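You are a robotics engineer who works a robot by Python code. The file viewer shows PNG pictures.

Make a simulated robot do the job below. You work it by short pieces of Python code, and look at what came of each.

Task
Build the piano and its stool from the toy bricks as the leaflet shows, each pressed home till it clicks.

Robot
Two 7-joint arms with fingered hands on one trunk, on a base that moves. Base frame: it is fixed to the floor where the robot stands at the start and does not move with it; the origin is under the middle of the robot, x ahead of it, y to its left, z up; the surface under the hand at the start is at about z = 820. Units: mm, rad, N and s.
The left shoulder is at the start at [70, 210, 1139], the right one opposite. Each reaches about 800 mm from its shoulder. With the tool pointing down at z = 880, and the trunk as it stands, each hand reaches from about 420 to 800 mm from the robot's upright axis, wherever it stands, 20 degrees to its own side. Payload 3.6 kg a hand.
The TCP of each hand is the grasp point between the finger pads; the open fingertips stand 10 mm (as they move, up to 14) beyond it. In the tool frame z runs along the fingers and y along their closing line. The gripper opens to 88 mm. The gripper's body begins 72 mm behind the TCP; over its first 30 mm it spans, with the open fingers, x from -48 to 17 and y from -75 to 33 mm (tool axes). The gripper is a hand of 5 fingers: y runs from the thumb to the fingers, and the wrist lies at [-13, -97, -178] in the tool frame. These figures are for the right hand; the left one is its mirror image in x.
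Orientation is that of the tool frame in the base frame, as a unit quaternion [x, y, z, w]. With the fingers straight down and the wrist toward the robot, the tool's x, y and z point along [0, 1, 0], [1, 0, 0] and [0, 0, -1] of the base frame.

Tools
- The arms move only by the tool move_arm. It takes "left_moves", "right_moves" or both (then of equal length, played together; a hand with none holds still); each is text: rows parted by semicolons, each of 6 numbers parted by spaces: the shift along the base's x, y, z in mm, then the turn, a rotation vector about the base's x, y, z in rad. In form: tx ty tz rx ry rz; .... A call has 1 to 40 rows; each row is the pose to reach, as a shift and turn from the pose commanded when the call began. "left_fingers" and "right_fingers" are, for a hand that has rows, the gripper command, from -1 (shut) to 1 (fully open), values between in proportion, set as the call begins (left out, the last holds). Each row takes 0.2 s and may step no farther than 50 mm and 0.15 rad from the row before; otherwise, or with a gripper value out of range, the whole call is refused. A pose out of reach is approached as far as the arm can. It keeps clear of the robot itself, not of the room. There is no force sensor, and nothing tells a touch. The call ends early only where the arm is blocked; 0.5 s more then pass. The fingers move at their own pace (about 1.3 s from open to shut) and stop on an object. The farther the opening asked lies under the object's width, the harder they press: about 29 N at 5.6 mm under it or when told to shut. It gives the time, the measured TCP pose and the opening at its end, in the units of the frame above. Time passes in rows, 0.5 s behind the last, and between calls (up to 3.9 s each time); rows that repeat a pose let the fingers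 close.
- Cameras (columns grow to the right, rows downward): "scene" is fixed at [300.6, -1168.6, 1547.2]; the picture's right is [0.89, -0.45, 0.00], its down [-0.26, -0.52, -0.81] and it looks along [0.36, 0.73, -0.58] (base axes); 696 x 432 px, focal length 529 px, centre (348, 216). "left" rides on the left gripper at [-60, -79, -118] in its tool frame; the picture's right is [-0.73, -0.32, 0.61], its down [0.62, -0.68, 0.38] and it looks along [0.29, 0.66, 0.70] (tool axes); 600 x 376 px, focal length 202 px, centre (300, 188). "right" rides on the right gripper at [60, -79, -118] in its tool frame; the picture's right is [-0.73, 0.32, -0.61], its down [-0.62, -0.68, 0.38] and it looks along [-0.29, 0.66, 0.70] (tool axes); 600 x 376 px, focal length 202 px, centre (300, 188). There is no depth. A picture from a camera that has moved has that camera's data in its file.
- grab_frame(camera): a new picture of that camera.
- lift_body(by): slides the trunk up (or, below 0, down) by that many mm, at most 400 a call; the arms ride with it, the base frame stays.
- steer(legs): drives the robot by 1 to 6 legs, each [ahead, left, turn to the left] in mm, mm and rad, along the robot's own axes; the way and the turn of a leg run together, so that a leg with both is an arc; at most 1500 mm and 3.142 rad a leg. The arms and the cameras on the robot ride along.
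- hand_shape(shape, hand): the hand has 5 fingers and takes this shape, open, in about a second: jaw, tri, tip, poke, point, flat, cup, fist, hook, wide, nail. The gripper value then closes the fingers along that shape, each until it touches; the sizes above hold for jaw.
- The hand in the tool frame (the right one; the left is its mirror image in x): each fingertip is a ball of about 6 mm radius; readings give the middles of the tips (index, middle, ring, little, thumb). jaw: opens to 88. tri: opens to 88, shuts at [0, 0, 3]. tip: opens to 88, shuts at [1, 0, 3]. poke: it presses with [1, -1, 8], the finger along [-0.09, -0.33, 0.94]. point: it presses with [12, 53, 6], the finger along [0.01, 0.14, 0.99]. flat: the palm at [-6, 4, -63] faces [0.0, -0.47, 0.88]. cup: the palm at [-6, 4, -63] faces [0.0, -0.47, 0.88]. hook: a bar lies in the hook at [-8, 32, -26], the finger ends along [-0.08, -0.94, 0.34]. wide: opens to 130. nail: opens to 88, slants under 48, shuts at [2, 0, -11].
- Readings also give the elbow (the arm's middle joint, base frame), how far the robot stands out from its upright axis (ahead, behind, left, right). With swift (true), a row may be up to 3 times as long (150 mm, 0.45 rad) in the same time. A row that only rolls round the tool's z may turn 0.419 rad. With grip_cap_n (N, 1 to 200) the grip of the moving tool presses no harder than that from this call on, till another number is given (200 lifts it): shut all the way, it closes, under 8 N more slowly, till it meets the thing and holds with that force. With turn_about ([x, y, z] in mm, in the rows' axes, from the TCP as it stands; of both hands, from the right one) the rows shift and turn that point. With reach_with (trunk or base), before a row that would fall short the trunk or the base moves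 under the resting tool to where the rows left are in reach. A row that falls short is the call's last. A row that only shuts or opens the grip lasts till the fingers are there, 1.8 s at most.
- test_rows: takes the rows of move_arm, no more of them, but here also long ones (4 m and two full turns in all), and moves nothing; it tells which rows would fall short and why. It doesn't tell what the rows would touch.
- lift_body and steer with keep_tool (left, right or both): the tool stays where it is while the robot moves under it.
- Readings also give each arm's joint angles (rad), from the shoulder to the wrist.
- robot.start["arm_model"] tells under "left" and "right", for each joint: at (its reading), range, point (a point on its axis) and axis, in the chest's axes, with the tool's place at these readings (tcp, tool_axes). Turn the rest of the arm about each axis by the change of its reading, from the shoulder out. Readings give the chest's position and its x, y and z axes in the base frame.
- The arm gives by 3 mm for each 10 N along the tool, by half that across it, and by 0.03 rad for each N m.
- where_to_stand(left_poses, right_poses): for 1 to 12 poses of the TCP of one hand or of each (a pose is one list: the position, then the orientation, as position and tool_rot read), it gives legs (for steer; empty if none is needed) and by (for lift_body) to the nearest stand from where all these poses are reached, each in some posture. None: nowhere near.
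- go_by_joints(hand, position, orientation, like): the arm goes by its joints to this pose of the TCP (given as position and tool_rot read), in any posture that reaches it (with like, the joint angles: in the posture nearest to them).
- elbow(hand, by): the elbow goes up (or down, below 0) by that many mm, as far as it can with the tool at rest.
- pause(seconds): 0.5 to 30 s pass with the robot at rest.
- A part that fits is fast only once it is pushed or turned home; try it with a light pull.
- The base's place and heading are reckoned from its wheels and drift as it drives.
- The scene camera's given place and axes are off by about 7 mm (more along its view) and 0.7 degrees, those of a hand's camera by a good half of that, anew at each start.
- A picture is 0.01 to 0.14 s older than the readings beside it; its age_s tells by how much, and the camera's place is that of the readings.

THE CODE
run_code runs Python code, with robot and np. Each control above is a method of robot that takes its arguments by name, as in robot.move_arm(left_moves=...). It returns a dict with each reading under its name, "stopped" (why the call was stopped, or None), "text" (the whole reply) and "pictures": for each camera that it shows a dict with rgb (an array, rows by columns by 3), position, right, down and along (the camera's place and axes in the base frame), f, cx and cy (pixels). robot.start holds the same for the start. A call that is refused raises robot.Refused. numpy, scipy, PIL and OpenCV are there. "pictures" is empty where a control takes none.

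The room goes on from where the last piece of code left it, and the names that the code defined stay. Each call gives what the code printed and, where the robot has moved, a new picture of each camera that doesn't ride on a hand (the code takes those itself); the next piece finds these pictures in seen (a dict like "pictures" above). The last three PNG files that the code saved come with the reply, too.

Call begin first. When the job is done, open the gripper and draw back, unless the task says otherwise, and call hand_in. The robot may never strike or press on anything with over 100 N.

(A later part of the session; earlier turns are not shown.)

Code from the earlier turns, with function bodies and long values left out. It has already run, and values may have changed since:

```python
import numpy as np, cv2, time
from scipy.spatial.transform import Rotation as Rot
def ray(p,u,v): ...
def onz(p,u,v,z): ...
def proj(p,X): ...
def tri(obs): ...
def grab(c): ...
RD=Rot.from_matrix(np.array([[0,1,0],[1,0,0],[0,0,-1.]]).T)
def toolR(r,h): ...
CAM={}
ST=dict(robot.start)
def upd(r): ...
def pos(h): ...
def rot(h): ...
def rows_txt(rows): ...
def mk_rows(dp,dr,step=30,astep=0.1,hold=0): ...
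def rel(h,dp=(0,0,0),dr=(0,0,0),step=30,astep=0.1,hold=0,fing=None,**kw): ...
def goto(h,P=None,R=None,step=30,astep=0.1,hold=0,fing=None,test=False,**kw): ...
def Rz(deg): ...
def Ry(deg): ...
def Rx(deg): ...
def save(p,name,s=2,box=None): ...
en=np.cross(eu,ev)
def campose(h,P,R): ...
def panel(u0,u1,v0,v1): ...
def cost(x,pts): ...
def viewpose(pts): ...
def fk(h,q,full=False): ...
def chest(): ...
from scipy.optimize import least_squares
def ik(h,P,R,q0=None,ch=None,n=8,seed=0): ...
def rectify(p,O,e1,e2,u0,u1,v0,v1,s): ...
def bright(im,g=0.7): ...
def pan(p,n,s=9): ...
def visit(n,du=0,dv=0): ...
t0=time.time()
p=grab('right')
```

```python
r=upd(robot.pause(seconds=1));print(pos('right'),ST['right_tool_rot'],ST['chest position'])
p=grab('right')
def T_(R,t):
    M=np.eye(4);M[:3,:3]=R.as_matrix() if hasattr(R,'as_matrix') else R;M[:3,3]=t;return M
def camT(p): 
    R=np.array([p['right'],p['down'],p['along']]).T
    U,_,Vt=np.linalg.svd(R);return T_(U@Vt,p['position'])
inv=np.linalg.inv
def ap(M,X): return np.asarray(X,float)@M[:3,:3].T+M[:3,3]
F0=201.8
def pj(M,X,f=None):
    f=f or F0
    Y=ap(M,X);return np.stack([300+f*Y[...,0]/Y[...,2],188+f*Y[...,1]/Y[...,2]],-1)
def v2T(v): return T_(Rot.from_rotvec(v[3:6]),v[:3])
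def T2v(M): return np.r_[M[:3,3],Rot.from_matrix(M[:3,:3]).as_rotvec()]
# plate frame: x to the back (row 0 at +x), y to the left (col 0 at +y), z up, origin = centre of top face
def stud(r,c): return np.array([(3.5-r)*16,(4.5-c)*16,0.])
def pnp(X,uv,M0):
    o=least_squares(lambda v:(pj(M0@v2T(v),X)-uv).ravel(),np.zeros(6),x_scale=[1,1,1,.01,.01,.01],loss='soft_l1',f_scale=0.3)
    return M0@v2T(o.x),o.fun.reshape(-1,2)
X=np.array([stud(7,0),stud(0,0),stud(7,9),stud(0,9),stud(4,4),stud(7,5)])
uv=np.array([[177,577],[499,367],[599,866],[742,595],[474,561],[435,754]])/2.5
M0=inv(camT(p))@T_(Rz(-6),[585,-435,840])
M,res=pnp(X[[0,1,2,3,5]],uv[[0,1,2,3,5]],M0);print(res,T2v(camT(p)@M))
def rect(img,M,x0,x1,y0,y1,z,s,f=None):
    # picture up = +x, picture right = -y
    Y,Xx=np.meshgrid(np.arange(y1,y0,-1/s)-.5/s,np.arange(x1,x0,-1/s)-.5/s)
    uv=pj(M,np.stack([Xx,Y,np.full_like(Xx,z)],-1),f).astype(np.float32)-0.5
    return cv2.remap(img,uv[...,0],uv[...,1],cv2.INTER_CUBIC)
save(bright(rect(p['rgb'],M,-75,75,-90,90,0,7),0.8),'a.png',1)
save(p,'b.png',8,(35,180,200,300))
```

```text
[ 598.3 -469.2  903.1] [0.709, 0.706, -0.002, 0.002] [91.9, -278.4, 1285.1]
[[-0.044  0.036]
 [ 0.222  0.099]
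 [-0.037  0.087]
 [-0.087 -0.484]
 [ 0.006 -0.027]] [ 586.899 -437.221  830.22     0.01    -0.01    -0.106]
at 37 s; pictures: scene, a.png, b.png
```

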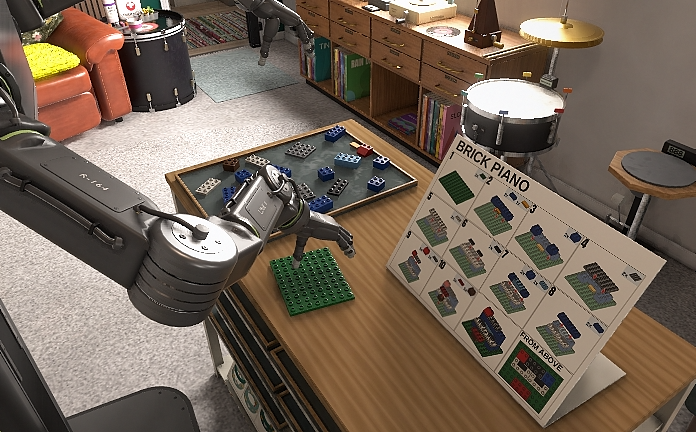

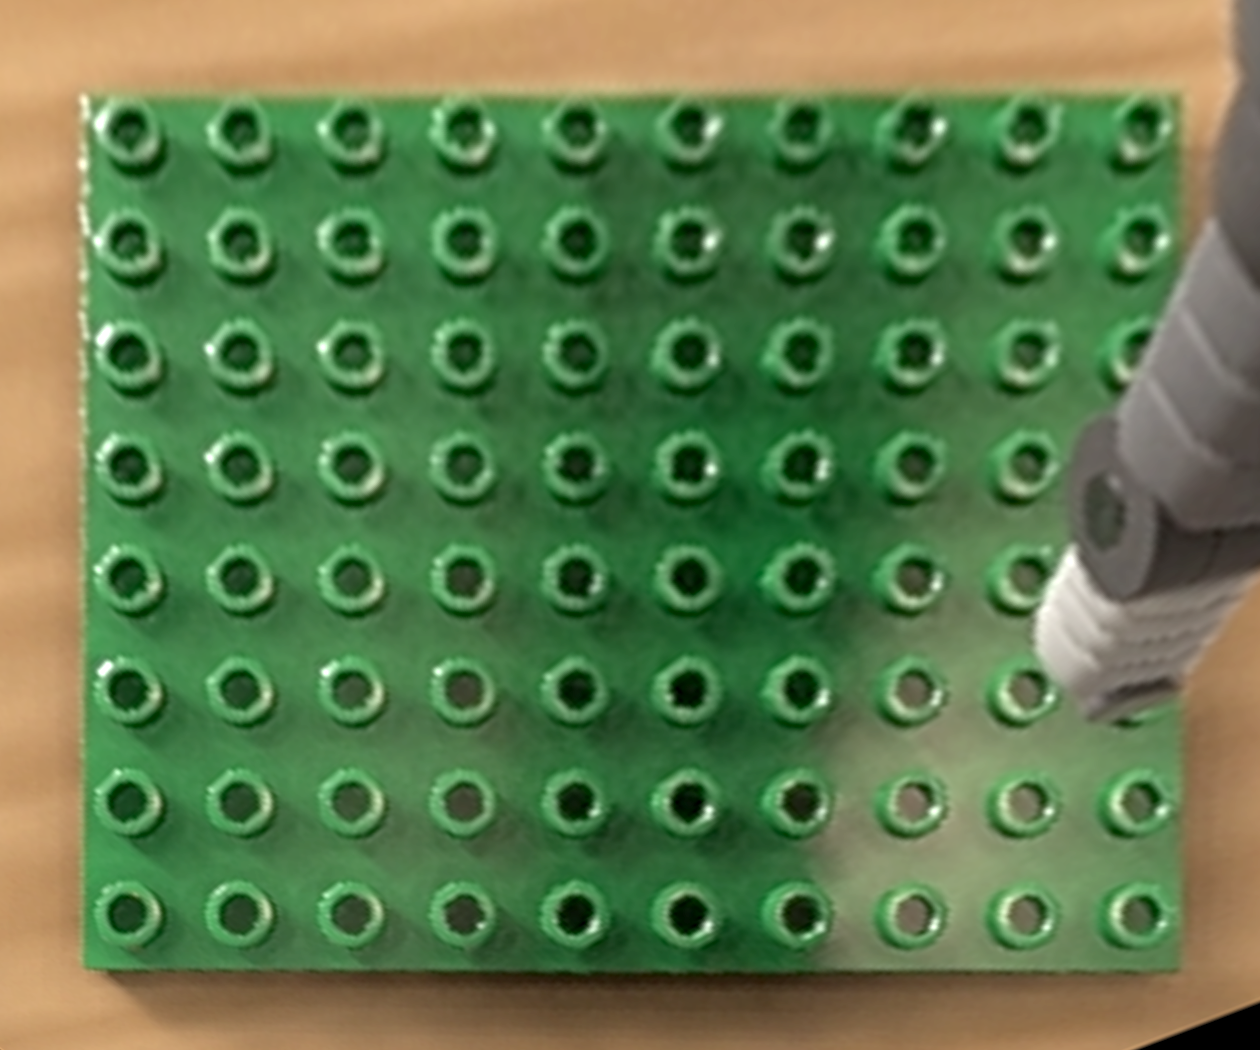

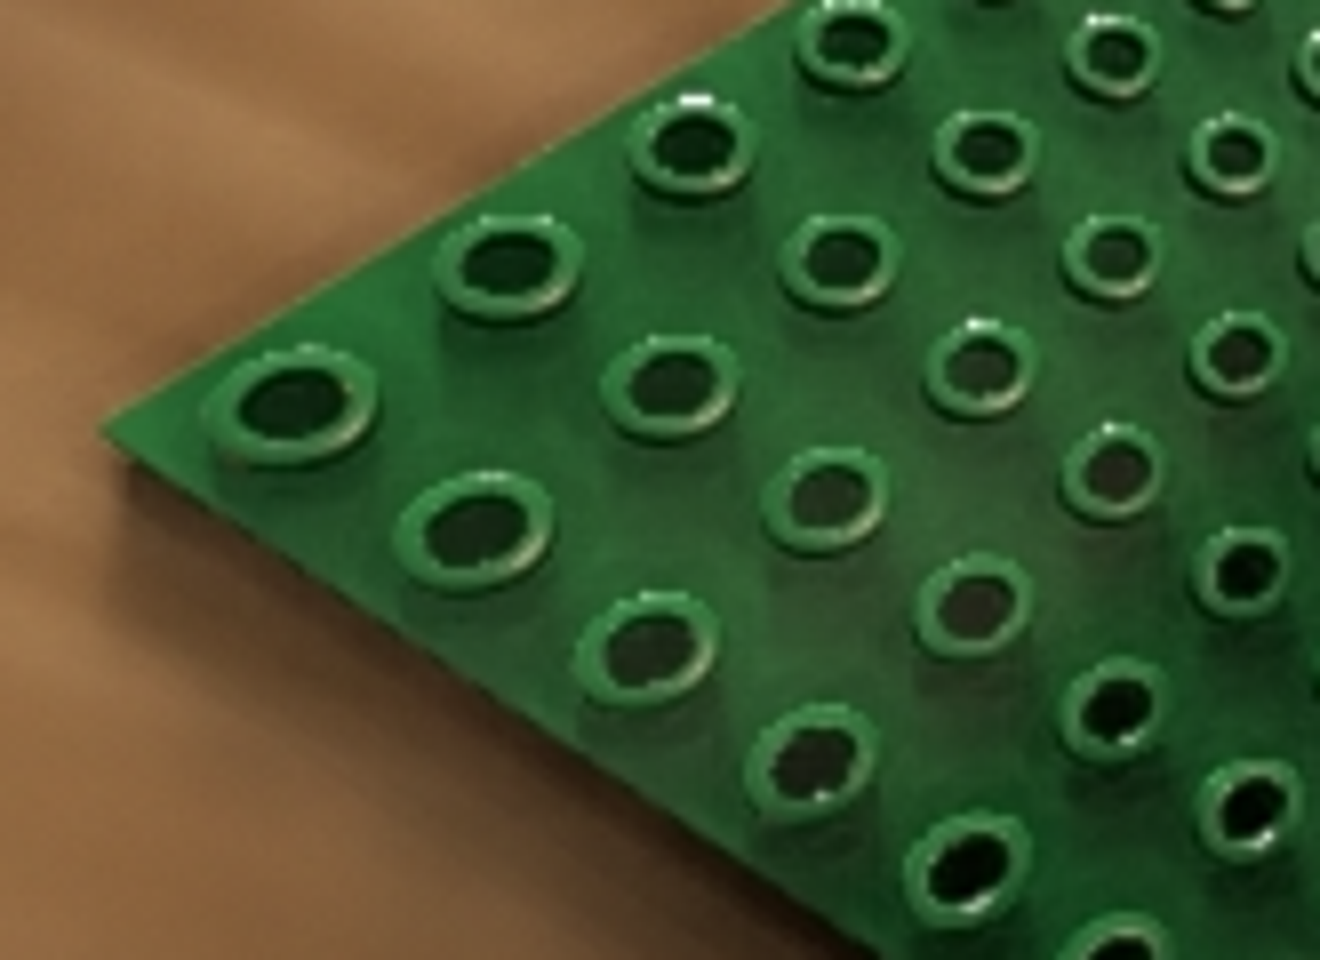

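```python
def snap(h):
    p=grab(h); p=dict(p); p['T']=camT(p); p['tcp']=pos(h).copy(); p['R']=rot(h); p['hand']=h; p['w']=ST[h+'_grip_width']; p['tips']=np.array(ST[h+'_fingertips']); p['shape']=ST[h+'_shape'];p['q']=np.array(ST[h+'_joint angles'])
    return p
CV=[snap('right')]
poses=[([600,-470,880],Rz(-6)),([610,-500,900],Rz(-30)),([620,-440,890],Rz(20)),([610,-410,890],Rz(55)),([610,-410,880],Rz(84)),([630,-420,910],Rz(84)*Ry(-12)),([600,-440,900],Rz(45)*Rx(15)),([610,-490,900],Rz(0)*Rx(-15)),([600,-470,900],Rz(0)*Ry(-18)),([590,-470,900],Rz(-6)*Ry(10)),([600,-460,940],Rz(-6)),([600,-450,870],Rz(-6))]
for P,R in poses:
    t=goto('right',P,R*RD,test=True)
    if not t.startswith('every'): print(P,t[:250]);continue
    goto('right',P,R*RD,hold=2)
    CV.append(snap('right'));print(pos('right')-P,(rot('right')*(R*RD).inv()).as_rotvec(),ST['right_joint angles'],ST['chest position'])
def sheet(ims,cols,name,s=1):
    h,w=ims[0].shape[:2];rows=-(-len(ims)//cols)
    A=np.zeros((rows*h,cols*w,3),np.uint8)
    for i,m in enumerate(ims):A[i//cols*h:i//cols*h+h,i%cols*w:i%cols*w+w]=m
    save(A,name,s)
sheet([p['rgb'] for p in CV],4,'a.png',0.6)
```

```text
[ 1.9  0.4 -2.2] [ 0.004 -0.002  0.01 ] [0.93, 0.84, -1.499, 1.824, 0.377, -1.082, 1.393] [92.0, -278.4, 1285.1]
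[-1.2 -0.8  1.3] [-0.001  0.006 -0.007] [0.937, 0.798, -1.415, 1.808, 0.419, -1.405, 1.663] [92.2, -279.2, 1286.1]
[ 0.  -0.1  0.5] [ 0.    -0.003  0.004] [1.063, 0.822, -1.595, 1.731, 0.614, -0.764, 0.923] [92.2, -279.3, 1286.4]
[ 1.3 -0.1 -1.4] [0.003 0.001 0.002] [1.253, 0.763, -1.82, 1.587, 1.381, -0.469, -0.108] [92.4, -279.2, 1286.4]
[-1.8  0.7  0.2] [-0.004  0.    -0.001] [1.157, 0.677, -1.649, 1.342, 1.934, -0.771, -1.105] [91.9, -279.9, 1284.5]
[ 2.2 -1.4 -1.2] [0.003 0.003 0.   ] [1.063, 0.703, -1.44, 1.218, 2.175, -0.888, -1.401] [92.0, -280.0, 1284.5]
[0.3 0.  1. ] [-0.    -0.001  0.001] [1.272, 0.855, -1.836, 1.546, 1.866, -0.471, -0.314] [92.2, -278.1, 1285.6]
[-0.6 -0.4  1.1] [ 0.001 -0.006 -0.002] [1.258, 0.775, -1.859, 1.833, 0.442, -1.206, 1.377] [92.0, -278.1, 1285.2]
[ 0.   1.9 -2.2] [-0.003  0.01   0.002] [1.098, 0.901, -1.834, 1.962, -0.073, -1.049, 1.761] [91.5, -279.1, 1283.1]
[-1.1 -0.9  1.9] [-0.001 -0.001 -0.005] [1.281, 0.831, -1.819, 1.831, 0.731, -1.059, 1.417] [92.5, -279.2, 1286.0]
[ 0.4 -0.5 -0.8] [ 0.001 -0.004  0.004] [1.311, 0.855, -1.806, 1.958, 0.541, -1.134, 1.543] [91.7, -278.9, 1284.5]
[-0.1  0.8  0.1] [0.    0.003 0.003] [1.182, 0.75, -1.845, 1.798, 0.408, -1.052, 1.627] [91.7, -278.7, 1284.3]
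at 57 s; pictures: scene, a.png
```

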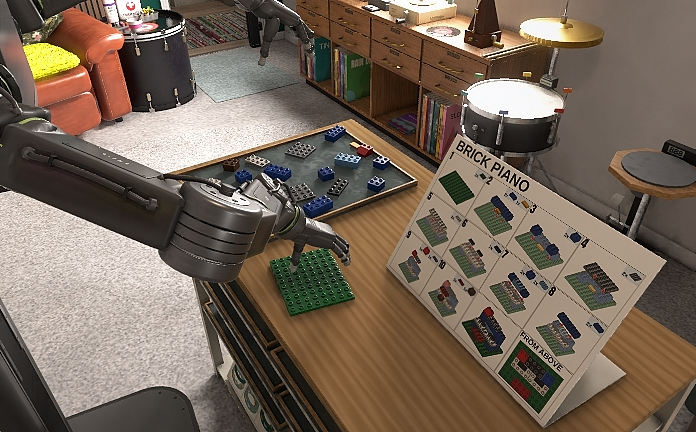

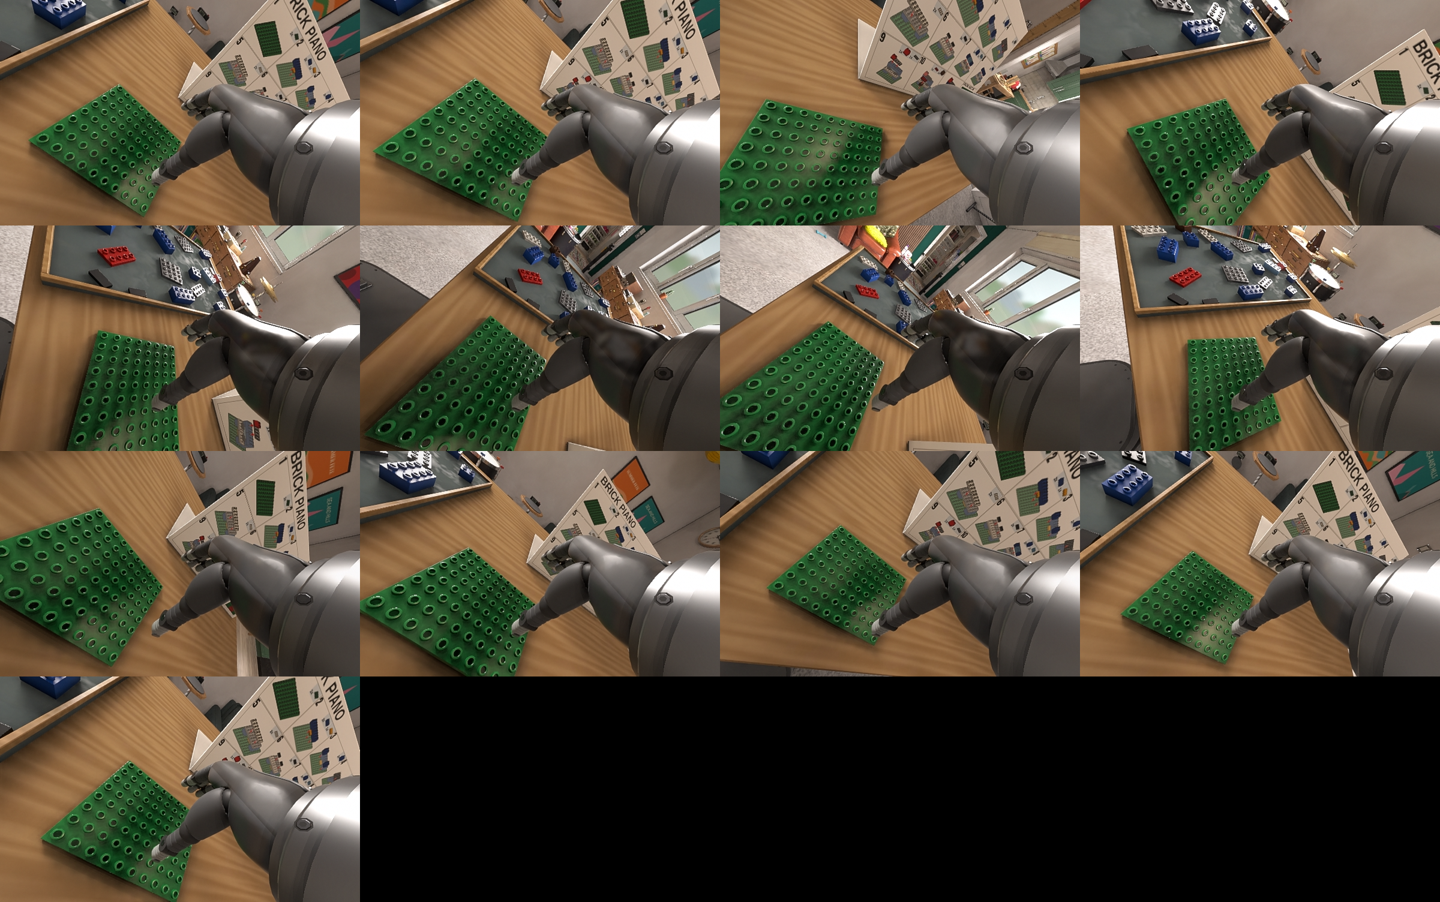

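```python
from scipy import ndimage as ndi
RIN=2.7
def sample(img,uv):
    uv=uv.astype(np.float32)-0.5
    sh=uv.shape[:-1];u=uv.reshape(-1,2)
    n=len(u);pad=(-n)%1000
    u=np.r_[u,np.zeros((pad,2),np.float32)].reshape(-1,1000,2)
    o=cv2.remap(img,u[...,0],u[...,1],cv2.INTER_CUBIC,borderMode=cv2.BORDER_REPLICATE)
    return o.reshape(-1,*img.shape[2:])[:n].reshape(sh+img.shape[2:])
def feat(p):
    if 'f32' not in p: p['f32']=np.sqrt(p['rgb'].astype(np.float32)+4)*16
    return p['f32']
_ang=np.arange(16)*np.pi/8
def find_stud(p,M,X,w=2.0,st=0.2,rin=None):
    rin=rin or RIN
    g=np.arange(-w,w+1e-6,st);dx,dy=np.meshgrid(g,g,indexing='ij')
    C=X+np.stack([dx,dy,0*dx],-1)
    d=np.stack([np.cos(_ang),np.sin(_ang),0*_ang],-1)
    I=feat(p)
    a=sample(I,pj(M,C[:,:,None]+d*(rin-.65)));b=sample(I,pj(M,C[:,:,None]+d*(rin+.65)))
    D=b-a
    m=D.mean(2);k=np.unravel_index(np.argmax(np.linalg.norm(m,axis=-1)),dx.shape)
    dirn=np.median(D[k],axis=0);dirn/=np.linalg.norm(dirn)+1e-6
    s=D@dirn;lim=max(np.median(s[k])*1.2,3)
    sc=(lim*np.tanh(s/lim)).mean(-1);sc=ndi.gaussian_filter(sc,1,mode='nearest')
    i,j=np.unravel_index(np.argmax(sc),sc.shape)
    if i in(0,len(g)-1) or j in(0,len(g)-1): return None,0
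    ox=(sc[i-1,j]-sc[i+1,j])/(2*(sc[i-1,j]-2*sc[i,j]+sc[i+1,j]));oy=(sc[i,j-1]-sc[i,j+1])/(2*(sc[i,j-1]-2*sc[i,j]+sc[i,j+1]))
    q=np.percentile(s[i,j],20)
    return pj(M,X+[g[i]+ox*st,g[j]+oy*st,0]),q
HP=np.array([[247,290],[300,230],[295,170],[360,135],[600,150],[600,376],[440,376],[400,280],[260,315]],np.float32)
def inhand(uv,poly=HP,m=5): return cv2.pointPolygonTest(poly,(float(uv[0]),float(uv[1])),True)>-m
GRID=np.array([stud(r,c) for r in range(8) for c in range(10)])
def fit_studs(p,M,Xs,ws=(5,2,1.4),poly=HP,qmin=6):
    for w in ws:
        XX=[];UU=[]
        for X in Xs:
            u=pj(M,X)
            if ap(M,X)[2]<20 or not(8<u[0]<592 and 8<u[1]<368) or inhand(u,poly):continue
            uv,q=find_stud(p,M,X,w,w/10)
            if uv is not None and q>qmin:XX.append(X);UU.append(uv)
        XX=np.array(XX);UU=np.array(UU)
        M,res=pnp(XX,UU,M)
    return M,XX,UU,res
Wp=camT(p)@M
t0=time.time()
for v in CV:
    v['M'],v['X'],v['uv'],res=fit_studs(v,inv(v['T'])@Wp,GRID)
    print(len(v['X']),res.std(0),T2v(v['T']@v['M']))
print(time.time()-t0)
```

```text
70 [0.093 0.083] [ 587.229 -437.564  831.045    0.001   -0.006   -0.107]
66 [0.1  0.08] [ 586.816 -437.239  831.278    0.003   -0.005   -0.105]
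71 [0.138 0.097] [ 588.396 -437.911  831.496   -0.      -0.006   -0.107]
60 [0.11  0.095] [ 585.597 -437.326  831.992    0.004   -0.004   -0.107]
60 [0.096 0.084] [ 584.952 -437.054  831.04     0.009   -0.001   -0.107]
61 [0.089 0.081] [ 584.541 -441.243  831.765    0.006    0.002   -0.109]
74 [0.084 0.075] [ 584.385 -438.695  830.72     0.009    0.      -0.107]
58 [0.073 0.072] [ 585.454 -438.397  831.846    0.009   -0.005   -0.109]
77 [0.139 0.083] [ 586.907 -436.254  830.457    0.003   -0.006   -0.105]
68 [0.102 0.087] [ 585.61  -436.719  830.206    0.004   -0.008   -0.106]
69 [0.114 0.078] [ 586.758 -437.092  832.766   -0.001   -0.005   -0.107]
69 [0.13  0.089] [ 587.244 -436.754  831.351   -0.001   -0.005   -0.105]
59 [0.105 0.111] [ 585.84  -436.469  831.429   -0.      -0.008   -0.107]
12.031673908233643
at 57 s; pictures: none, as the robot has not moved
```

```python
def handeye(views,flat=True,scale=True):
    W0=T2v(views[0]['T']@views[0]['M'])
    def f(x,show=False):
        E=v2T(x[:6]);Wv=x[6:12].copy()
        if flat:Wv[3:5]=0
        Wm=v2T(Wv);out=[]
        for v in views:
            M=v['M'].copy();M[:3,3]*=(1+x[12]*scale)
            D=T2v(inv(Wm)@v['T']@E@M)
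            out.append(np.r_[D[:3],D[3:]*200])
        return np.array(out) if show else np.r_[np.array(out).ravel(),x[9:11]*flat,x[12]*(not scale)]
    o=least_squares(f,np.r_[np.zeros(6),W0,0],x_scale=[1,1,1,.01,.01,.01]*2+[.01])
    return o.x,f(o.x,True)
for fl,sc in((True,True),(False,True),(True,False)):
    x,r=handeye(CV,fl,sc);print(x*np.array([1,1,1,1000,1000,1000]*2+[1000]),r.std(0))
print(r)
# intrinsics check
def fint(x):
    out=[]
    for i,v in enumerate(CV):
        Y=ap(v['M']@v2T(x[4+6*i:10+6*i]),v['X']);n=Y[:,:2]/Y[:,2:];n=n*(1+x[3]*(n**2).sum(1,keepdims=True))
        out.append((n*(F0+x[0])+[300+x[1],188+x[2]]-v['uv']).ravel())
    return np.concatenate(out)
o=least_squares(fint,np.zeros(4+6*len(CV)),loss='soft_l1',f_scale=.2,x_scale='jac');print(o.x[:4],o.fun.std())
```

```text
[   1.405    0.792    1.978   -3.913   -4.328   -4.892  587.007 -439.366  829.009   -0.       0.    -104.287    6.534] [0.378 0.707 0.532 0.355 0.266 0.165]
[   1.686    0.813    2.077   -3.785   -5.907   -4.694  587.007 -439.348  829.022    1.115    1.48  -103.72     6.506] [0.372 0.702 0.526 0.335 0.267 0.165]
[   1.313    0.909    2.641   -3.954   -4.304   -4.846  586.946 -439.373  829.643    0.       0.    -104.353    0.   ] [0.392 0.723 0.522 0.355 0.265 0.165]
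[[ 0.626 -0.541 -0.397 -0.248  0.096 -0.026]
 [ 0.127 -0.253 -0.158  0.317  0.356  0.329]
 [ 0.496 -0.784  0.296  0.288  0.205  0.078]
 [-0.088 -0.087  0.692 -0.062  0.368  0.024]
 [ 0.135  1.317 -0.202  0.496  0.31  -0.092]
 [ 0.221 -1.642  0.464 -0.198  0.19  -0.317]
 [-0.152  1.013 -0.48   0.383 -0.317 -0.171]
 [ 0.108 -0.024 -0.132  0.672 -0.331 -0.012]
 [ 0.241  0.364 -0.303  0.113  0.332  0.032]
 [-0.504  0.161 -0.913  0.287 -0.206 -0.012]
 [-0.48  -0.108  1.167 -0.429  0.292 -0.052]
 [ 0.097  0.169 -0.062 -0.482  0.323  0.301]
 [-0.827  0.414  0.029 -0.244 -0.247 -0.081]]
[ 0.538  0.115 -0.278  0.001] 0.09665247530240725
at 57 s; pictures: none, as the robot has not moved
```

```python
x,r=handeye(CV,True,False)
E={'right':v2T(x[:6]),'left':np.eye(4)}
WP=v2T(np.r_[x[6:9],0,0,x[11]])   # stud-top plane of the baseplate
def CT(p): return p['T']@E[p['hand']]
goto('right',[600,-450,930],Rz(-6)*RD)
def grip(h,val,n=1,**kw):
    return upd(robot.move_arm(**{h+'_moves':'; '.join(['0 0 0 0 0 0']*n),h+'_fingers':float(val)},**kw))
def wv(w): return w/44.-1
ims=[];TIPS={}
for sh in('tri','tip','nail'):
    upd(robot.hand_shape(shape=sh,hand='right'))
    for w in (76,64,44,32,16):
        grip('right',wv(w),2)
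        p=snap('right');TIPS[sh,w]=p
        print(sh,w,ST['right_grip_width'],ST['right_fingertips'])
        if w in(64,32,16): ims.append(p['rgb'][130:330,200:450])
sheet(ims,3,'a.png',2)
```

```text
tri 76 74.5 [[7.1, 43.2, 3.1], [-6.6, 43.7, 3.0], [-20.7, -6.6, -46.7], [-29.9, -6.7, -52.4], [-0.6, -44.0, 1.4]]
tri 64 63.7 [[6.7, 37.4, 3.3], [-7.1, 38.8, 2.7], [-20.7, -6.6, -46.7], [-29.9, -6.7, -52.4], [0.9, -38.0, 2.3]]
tri 44 43.6 [[7.0, 27.9, 3.1], [-7.5, 28.4, 3.1], [-21.3, -6.2, -46.0], [-29.9, -6.7, -52.4], [0.4, -27.5, 2.7]]
tri 32 29.5 [[6.8, 21.1, 4.0], [-8.3, 22.5, 2.9], [-21.3, -6.2, -46.0], [-31.4, -6.9, -52.4], [0.5, -22.3, 2.8]]
tri 16 15.4 [[7.0, 12.5, 2.6], [-7.5, 13.0, 3.6], [-20.8, -5.6, -47.1], [-31.4, -6.9, -52.4], [0.0, -11.4, 1.6]]
tip 76 78.3 [[0.0, 43.1, 3.9], [-8.6, -3.0, -40.2], [-21.1, -5.8, -46.2], [-30.2, -7.1, -52.5], [-0.1, -43.2, 3.6]]
tip 64 64.9 [[0.2, 38.0, 4.1], [-8.6, -3.0, -40.2], [-21.1, -5.8, -46.2], [-30.5, -6.1, -52.2], [-0.7, -38.7, 1.9]]
tip 44 41.9 [[-0.1, 28.5, 2.9], [-7.1, -3.6, -40.5], [-21.1, -5.8, -46.2], [-31.3, -6.1, -52.8], [-0.4, -27.8, 2.5]]
tip 32 32.3 [[-0.3, 21.6, 3.9], [-7.1, -3.6, -40.5], [-21.1, -5.8, -46.2], [-29.8, -6.8, -51.6], [0.6, -22.1, 2.4]]
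tip 16 14.5 [[0.6, 12.7, 3.4], [-7.1, -3.6, -40.5], [-21.1, -6.0, -46.2], [-31.9, -7.5, -52.6], [0.0, -13.9, 3.4]]
nail 76 77.2 [[0.6, 44.1, 2.8], [-7.1, -3.6, -40.5], [-21.5, -6.2, -45.7], [-31.9, -7.5, -52.6], [-0.5, -44.7, 2.8]]
nail 64 39.2 [[0.9, 24.9, -5.6], [-6.9, -2.4, -41.6], [-21.0, -6.7, -47.8], [-31.6, -6.2, -53.9], [1.1, -26.1, -4.4]]
nail 44 42.9 [[0.4, 27.2, -9.8], [-7.3, -3.6, -40.0], [-21.4, -5.6, -47.7], [-29.9, -6.8, -51.6], [0.1, -28.2, -10.6]]
nail 32 31.9 [[0.2, 22.6, -9.7], [-7.5, -2.8, -39.0], [-20.8, -5.8, -46.2], [-30.8, -6.5, -50.8], [1.4, -22.9, -11.1]]
nail 16 15.8 [[1.7, 14.5, -10.6], [-7.0, -3.2, -39.7], [-20.8, -5.9, -47.0], [-31.1, -7.9, -51.7], [2.0, -13.9, -11.2]]
at 81 s; pictures: scene, a.png
```

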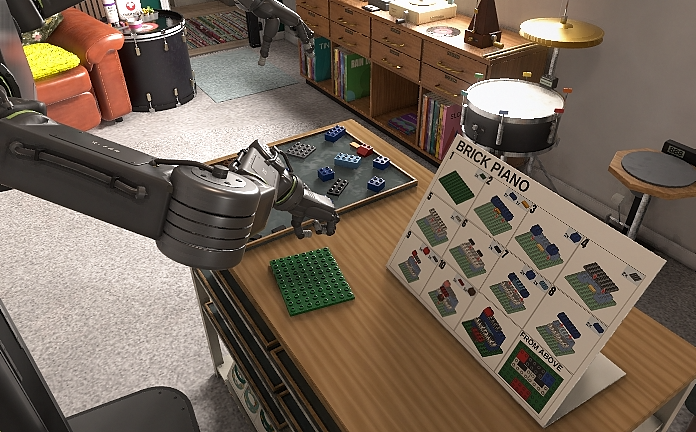

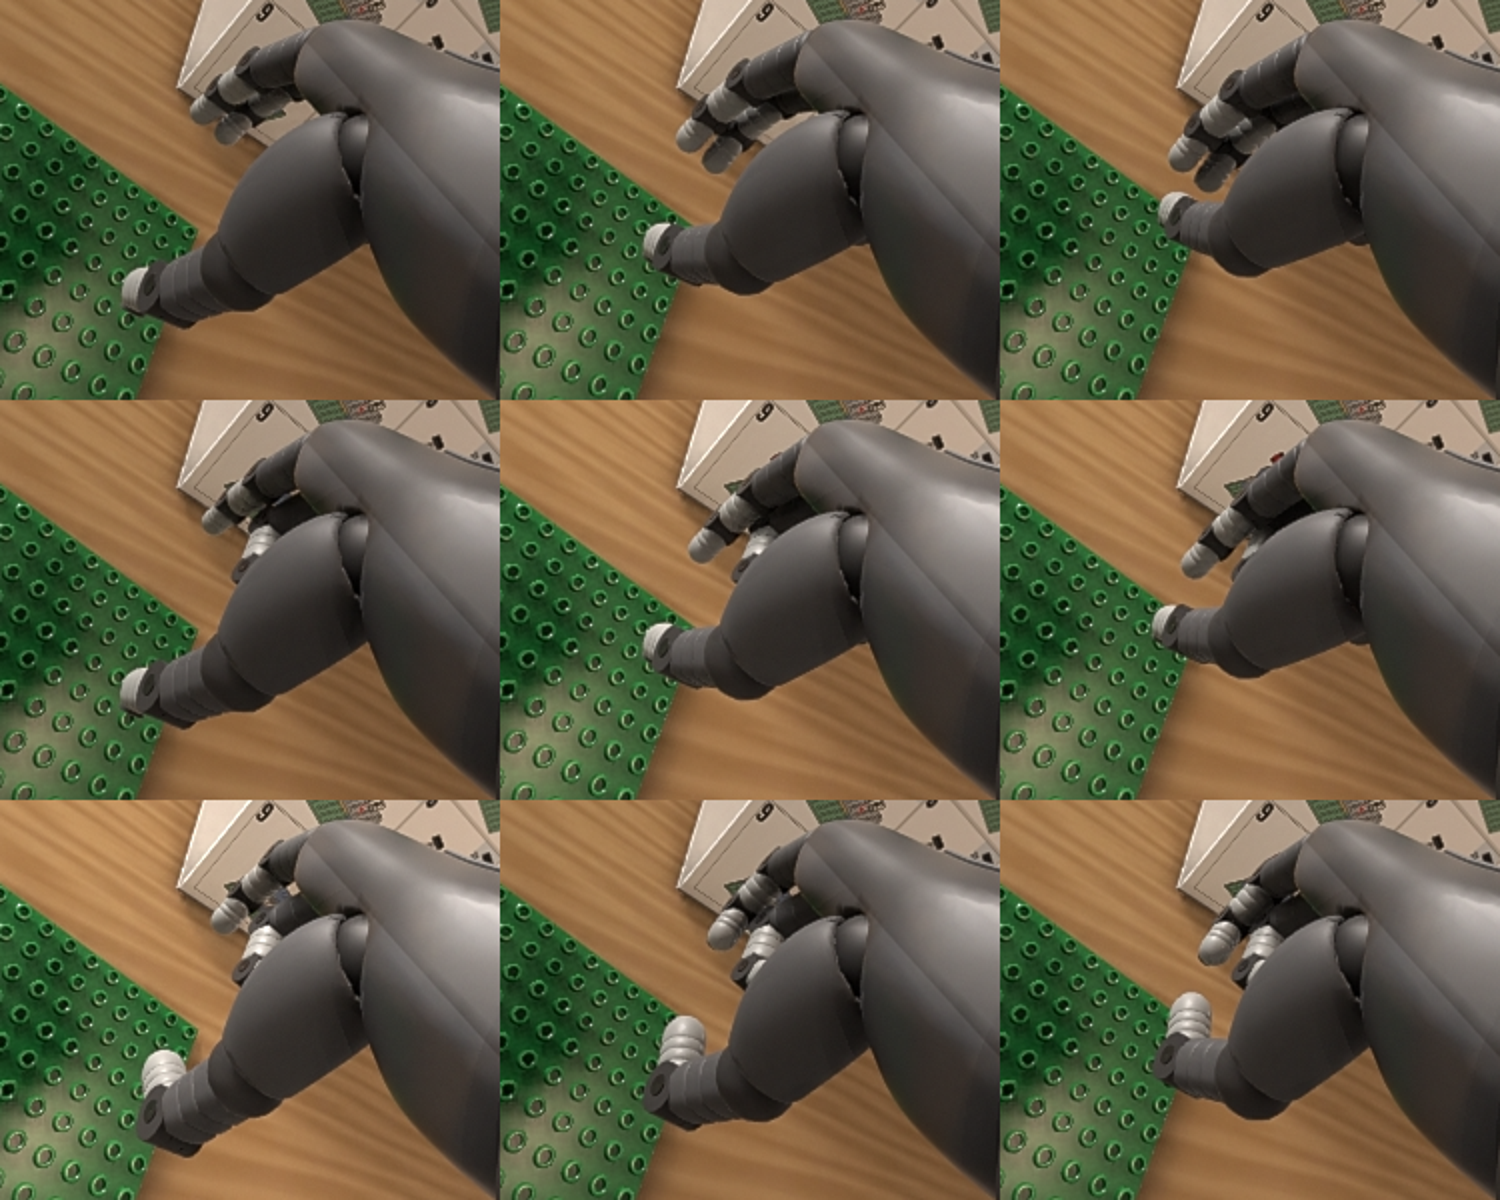

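```python
goto('right',[560,-720,1050],Rz(-6)*RD)
P=np.array([600,-330,1000.]);R=Rz(-20)*RD
for o in ik('left',P,R,ST['left_joint angles'])[:5]:print(o)
for P_,R_ in (([600,-400,900],Rz(0)),([600,-400,900],Rz(-40)),([600,-400,900],Rz(-80))):
    for o in ik('left',P_,R_*RD,ST['left_joint angles'])[:2]:print(P_,o)
```

```text
(np.float64(0.0), np.float64(0.43), array([ 1.656,  0.245, -2.006,  1.75 , -2.278,  0.982, -1.638]), array([ 463.254,  -22.454, 1296.904]))
(np.float64(0.0), np.float64(0.39), array([ 1.61 ,  0.265, -1.951,  1.75 ,  0.844, -1.021,  1.464]), array([ 462.706,  -17.136, 1284.152]))
(np.float64(0.0), np.float64(0.37), array([ 1.576,  0.277, -1.911,  1.75 ,  0.83 , -1.048,  1.435]), array([ 462.016,  -13.828, 1275.004]))
(np.float64(0.0), np.float64(0.37), array([ 1.576,  0.277, -1.911,  1.75 ,  0.83 , -1.048,  1.435]), array([ 462.015,  -13.825, 1274.995]))
(np.float64(0.0), np.float64(0.37), array([ 1.576,  0.277, -1.911,  1.75 ,  0.83 , -1.048,  1.435]), array([ 462.015,  -13.824, 1274.993]))
[600, -400, 900] (np.float64(0.0), np.float64(0.27), array([ 1.412, -0.134, -2.083,  1.296, -2.329,  1.12 , -1.305]), array([ 453.017, -137.374, 1221.398]))
[600, -400, 900] (np.float64(0.0), np.float64(0.21), array([ 1.305, -0.084, -1.933,  1.297,  0.695, -1.204,  1.74 ]), array([ 448.544, -124.158, 1193.376]))
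[600, -400, 900] (np.float64(0.0), np.float64(0.51), array([ 1.075,  0.127, -1.575,  1.371,  0.657, -0.904,  0.777]), array([ 429.898,  -60.939, 1136.545]))
[600, -400, 900] (np.float64(0.0), np.float64(0.51), array([ 1.075,  0.127, -1.575,  1.371,  0.657, -0.904,  0.777]), array([ 429.896,  -60.939, 1136.541]))
[600, -400, 900] (np.float64(0.0), np.float64(0.5), array([ 1.072,  0.103, -1.466,  1.132,  1.385, -0.811, -0.481]), array([ 431.05 ,  -68.114, 1138.474]))
[600, -400, 900] (np.float64(0.0), np.float64(0.5), array([ 1.072,  0.103, -1.466,  1.132,  1.385, -0.811, -0.481]), array([ 431.049,  -68.114, 1138.472]))
at 84 s; pictures: scene
```

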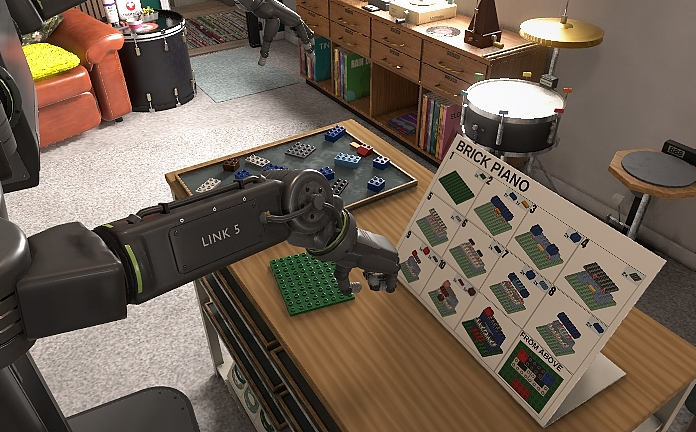

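```python
goto('left',[600,-330,1000],Rz(-30)*RD)
print(ST['left_joint angles'])
CL=[]
poses=[([600,-400,900],Rz(-30)),([600,-400,890],Rz(-5)),([600,-440,890],Rz(-55)),([610,-460,885],Rz(-90)),([620,-440,910],Rz(-80)*Ry(-15)),([600,-420,900],Rz(-45)*Rx(-15)),([610,-390,900],Rz(-20)*Rx(15)),([600,-400,900],Rz(-20)*Ry(-20)),([590,-400,900],Rz(-20)*Ry(8)),([600,-410,940],Rz(-30)),([600,-420,875],Rz(-30))]
for P,R in poses:
    t=goto('left',P,R*RD,test=True)
    if not t.startswith('every'): print(P,t[:250]);continue
    goto('left',P,R*RD,hold=2)
    CL.append(snap('left'))
HPL=HP.copy();HPL[:,0]=600-HPL[:,0]
for v in CL:
    v['M'],v['X'],v['uv'],res=fit_studs(v,inv(v['T'])@WP,GRID,ws=(7,3,2,1.4),poly=HPL,qmin=3)
    print(len(v['X']),res.std(0),T2v(v['T']@v['M']))
x,r=handeye(CL,True,False);print(x*np.array([1,1,1,1000,1000,1000]*2+[1000]),r.std(0))
save(CL[0],'a.png',2)
```

```text
[1.58, 0.33, -1.906, 1.766, 0.869, -0.925, 1.243]
72 [0.233 0.285] [ 584.811 -443.249  833.674   -0.       0.004   -0.11 ]
71 [0.211 0.541] [ 586.159 -444.251  833.465   -0.002    0.      -0.113]
63 [0.344 0.333] [ 583.402 -441.258  834.029    0.002    0.002   -0.111]
66 [0.276 0.145] [ 584.314 -437.29   833.118    0.002    0.004   -0.111]
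75 [0.506 0.401] [ 583.151 -436.595  832.413    0.001    0.001   -0.112]
58 [0.234 0.436] [ 582.741 -440.932  834.506   -0.001    0.003   -0.111]
79 [0.338 0.539] [ 584.858 -443.568  832.276    0.       0.003   -0.112]
73 [0.134 0.105] [ 584.041 -442.724  831.755    0.003    0.002   -0.112]
69 [0.163 0.452] [ 584.672 -443.676  833.44    -0.002    0.003   -0.112]
70 [0.211 0.361] [ 583.51  -442.659  833.309    0.       0.004   -0.111]
60 [0.207 0.376] [ 584.542 -443.513  833.981   -0.       0.004   -0.113]
[  -2.588    2.18     4.496   -2.636   -5.003   -4.015  588.997 -439.478  831.225    0.       0.    -105.254    0.   ] [0.564 0.445 0.38  0.159 0.244 0.188]
at 107 s; pictures: scene, a.png
```

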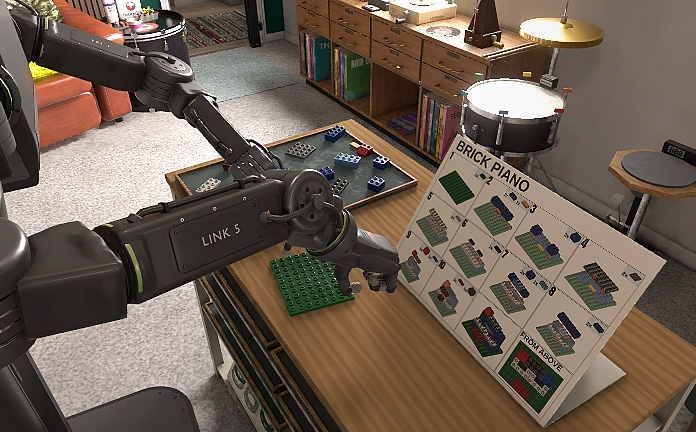

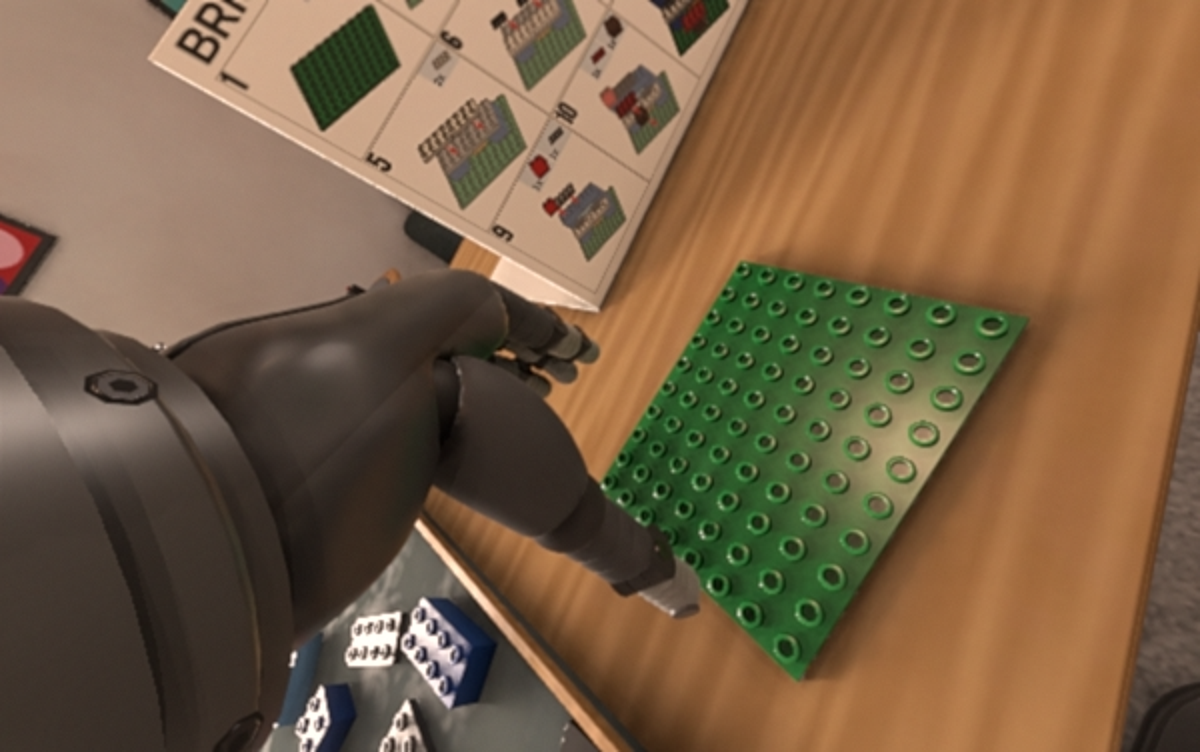

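```python
E['left']=v2T(x[:6])
def hand_sph(h,P,R,elbow=None):
    s=np.array([[0,40,-5,18],[-25,40,-8,22],[0,-40,-5,18],[0,0,-5,20],[-15,35,-40,32],[0,-35,-40,25],[-15,0,-50,38],[-15,-20,-85,45],[-15,-55,-120,48],[-13,-97,-178,58],[60,-79,-125,24],[30,-75,-125,30]],float)
    if h=='left':s[:,0]*=-1
    C=P+R.apply(s[:,:3]);r=s[:,3]
    if elbow is not None:
        C=np.r_[C,[C[9]+(elbow-C[9])*t for t in(.2,.4,.6,.8,1)]];r=np.r_[r,[55,55,55,60,70]]
    return C,r
def clear2(A,B): return (np.linalg.norm(A[0][:,None]-B[0][None],axis=-1)-A[1][:,None]-B[1][None]).min()
def look_pose(h,Xt,d,dist,uv,roll):
    d=np.array(d,float);d/=np.linalg.norm(d)
    c=np.array([(uv[0]-300)/F0,(uv[1]-188)/F0,1]);c/=np.linalg.norm(c)
    ct=CAM[h][1].apply(c)
    R0_=Rot.align_vectors([d],[RD.apply(ct)])[0]*RD
    R=Rot.from_rotvec(d*np.radians(roll))*R0_
    return Xt-d*dist-R.apply(CAM[h][0]),R
def look_opts(Xt,d,dist,other,uvs=((450,188),(450,100),(450,280),(400,80),(500,188)),rolls=range(-90,91,30),zmin=850,h='left'):
    out=[]
    for uv in uvs:
        for ro in rolls:
            P,R=look_pose(h,Xt,d,dist,uv,ro)
            A=hand_sph(h,P,R)
            if (A[0][:,2]-A[1]).min()<zmin or clear2(A,other)<10:continue
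            o=ik(h,P,R,ST[h+'_joint angles'],n=1)[0]
            if o[0]>1:continue
            A=hand_sph(h,P,R,o[3])
            out.append((round(clear2(A,other)),o[1],uv,ro,P,R,round((A[0][:,2]-A[1]).min())))
    out.sort(key=lambda a:-min(a[0],60)/60-min(a[1],.4)/.4)
    return out
PR=np.array([600,-450,1000.]);RR=Rz(-6)*RD
oth=hand_sph('right',PR,RR,ik('right',PR,RR,ST['right_joint angles'],n=1)[0][3])
op=look_opts(PR,[0,-1,0],130,oth)
for o in op[:6]:print(o[:5],o[6],(o[5]*RD.inv()).as_rotvec())
```

```text
(59, np.float64(0.41), (500, 188), 0, array([ 670.641, -430.7  ,  916.31 ])) 881 [-1.218  0.    -0.319]
(58, np.float64(0.31), (450, 100), 0, array([ 661.415, -427.941,  906.055])) 880 [-0.939  0.    -0.688]
(46, np.float64(0.39), (450, 100), 30, array([ 700.16 , -427.941,  949.349])) 909 [-0.737 -0.463 -0.917]
(53, np.float64(0.33), (450, 188), -30, array([ 618.63 , -444.507,  908.35 ])) 854 [-1.376  0.439 -0.123]
(48, np.float64(0.33), (450, 100), -90, array([ 506.055, -427.941,  938.585])) 859 [-1.264  1.375  0.195]
(36, np.float64(0.48), (450, 100), 60, array([ 712.066, -427.941, 1006.215])) 958 [-0.489 -0.922 -1.111]
at 107 s; pictures: none, as the robot has not moved
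```

```python
PR=np.array([560,-420,1030.])
Pl,Rl=look_pose('left',PR,[0,-1,0],130,(500,188),0)
goto('left',[600,-330,960],Rz(-30)*RD)
print(goto('left',Pl,Rl,test=True)[:200])
goto('left',Pl,Rl)
print(goto('right',PR,RR,test=True)[:200])
goto('right',PR,RR,hold=1)
def vcam(p,Xt,half,s,up=(0,0,1),Tc=None):
    # virtual camera view centred on world point Xt; half in mm; s px/mm
    Tc=CT(p) if Tc is None else Tc
    d=Xt-Tc[:3,3];d=d/np.linalg.norm(d);r=np.cross(d,up);r/=np.linalg.norm(r);u=np.cross(r,d)
    hx,hy=(half,half) if np.isscalar(half) else half
    A,B=np.meshgrid(np.arange(-hx,hx,1/s),np.arange(hy,-hy,-1/s))
    uv=pj(inv(Tc),Xt+A[...,None]*r+B[...,None]*u).astype(np.float32)-.5
    return cv2.remap(p['rgb'],uv[...,0],uv[...,1],cv2.INTER_CUBIC)
ims=[]
pl=snap('left');ims.append(vcam(pl,PR+[0,0,15],(55,40),6))
grip('right',wv(32),3);pl=snap('left');ims.append(vcam(pl,PR+[0,0,15],(55,40),6))
upd(robot.hand_shape(shape='tri',hand='right'))
grip('right',wv(32),5);pl=snap('left');ims.append(vcam(pl,PR+[0,0,15],(55,40),6))
grip('right',wv(16),3);pl=snap('left');ims.append(vcam(pl,PR+[0,0,15],(55,40),6))
sheet([bright(i) for i in ims],2,'a.png')
```

```text
every row is in reach
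left fingertips at the last pose, as now bent (base frame): [[675.0, -418.0, 958.0], [679.0, -414.0, 945.0], [683.0, -407.0, 933.0], [687.0, -388.0, 927.0], [582.0, -392.0, 937.0
every row is in reach
right fingertips at the last pose, as now bent (base frame): [[575.0, -420.0, 1039.0], [557.0, -427.0, 1068.0], [553.0, -440.0, 1076.0], [551.0, -450.0, 1081.0], [546.0, -417.0,
at 121 s; pictures: scene, a.png
```

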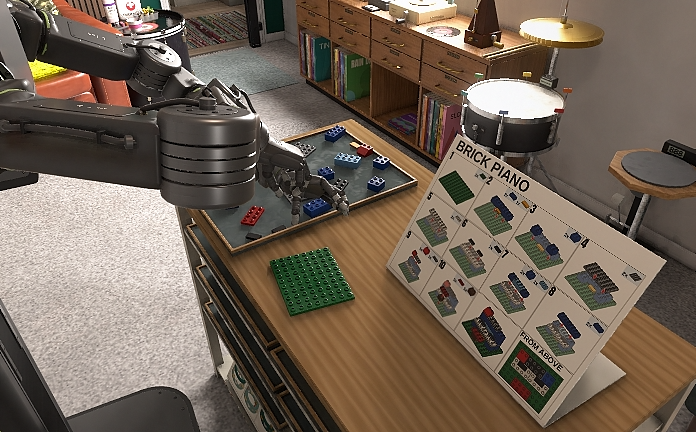

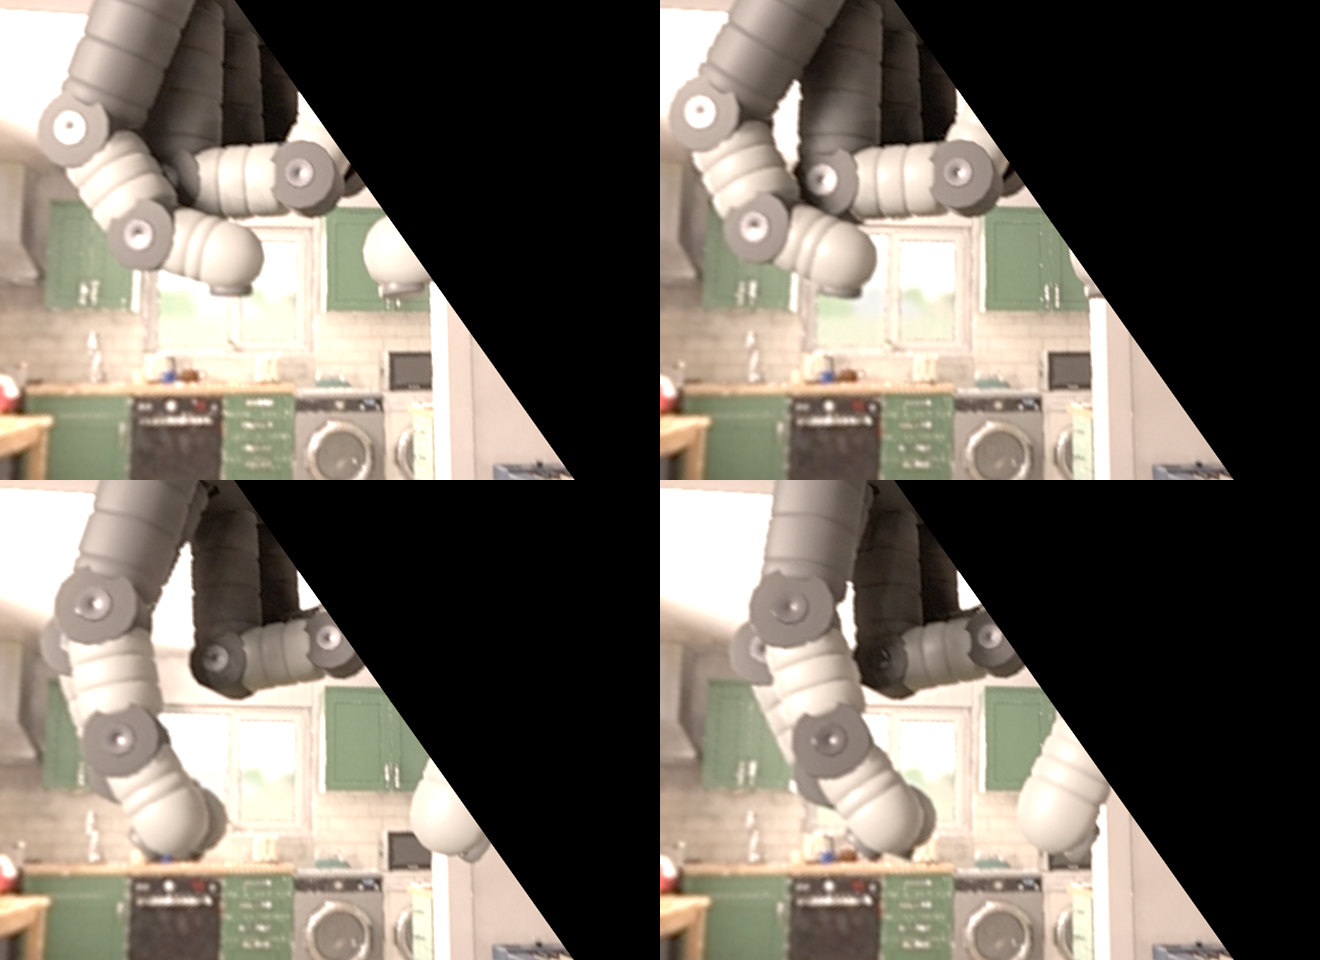

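```python
goto('right',[560,-560,1030],RR)
goto('left',[600,-300,1000],Rz(-30)*RD)
goto('left',[560,120,1120],Rz(-10)*RD)
print(ST['left_joint angles'],ST['left_elbow'])
TV=[]
for P,R in (([620,-330,960],Rz(20)),([760,-300,960],Rz(30)),([780,-170,980],Rz(40)),([620,-150,960],Rz(30))):
    t=goto('right',P,R*RD,test=True)
    if not t.startswith('every'): print(P,t[:250]);continue
    goto('right',P,R*RD,hold=1);TV.append(snap('right'))
def wrect(p,x0,x1,y0,y1,z,s): return rect(p['rgb'],inv(CT(p)),x0,x1,y0,y1,z,s)
sheet([p['rgb'] for p in TV],2,'a.png',1.25)
```

```text
[1.445, 1.592, -1.395, 1.986, 1.426, -0.986, 0.279] [182.4, 235.8, 1285.6]
[780, -170, 980] right hand would fall short: row 3 (row 3: the arm is stretched; short by 39.0 mm and 0.052 rad; no clear posture reaches the last pose from here; it does with the base 100.0 mm ahead and 0.0 to the left; with reach_with the robot looks for a place f
at 137 s; pictures: scene, a.png
```

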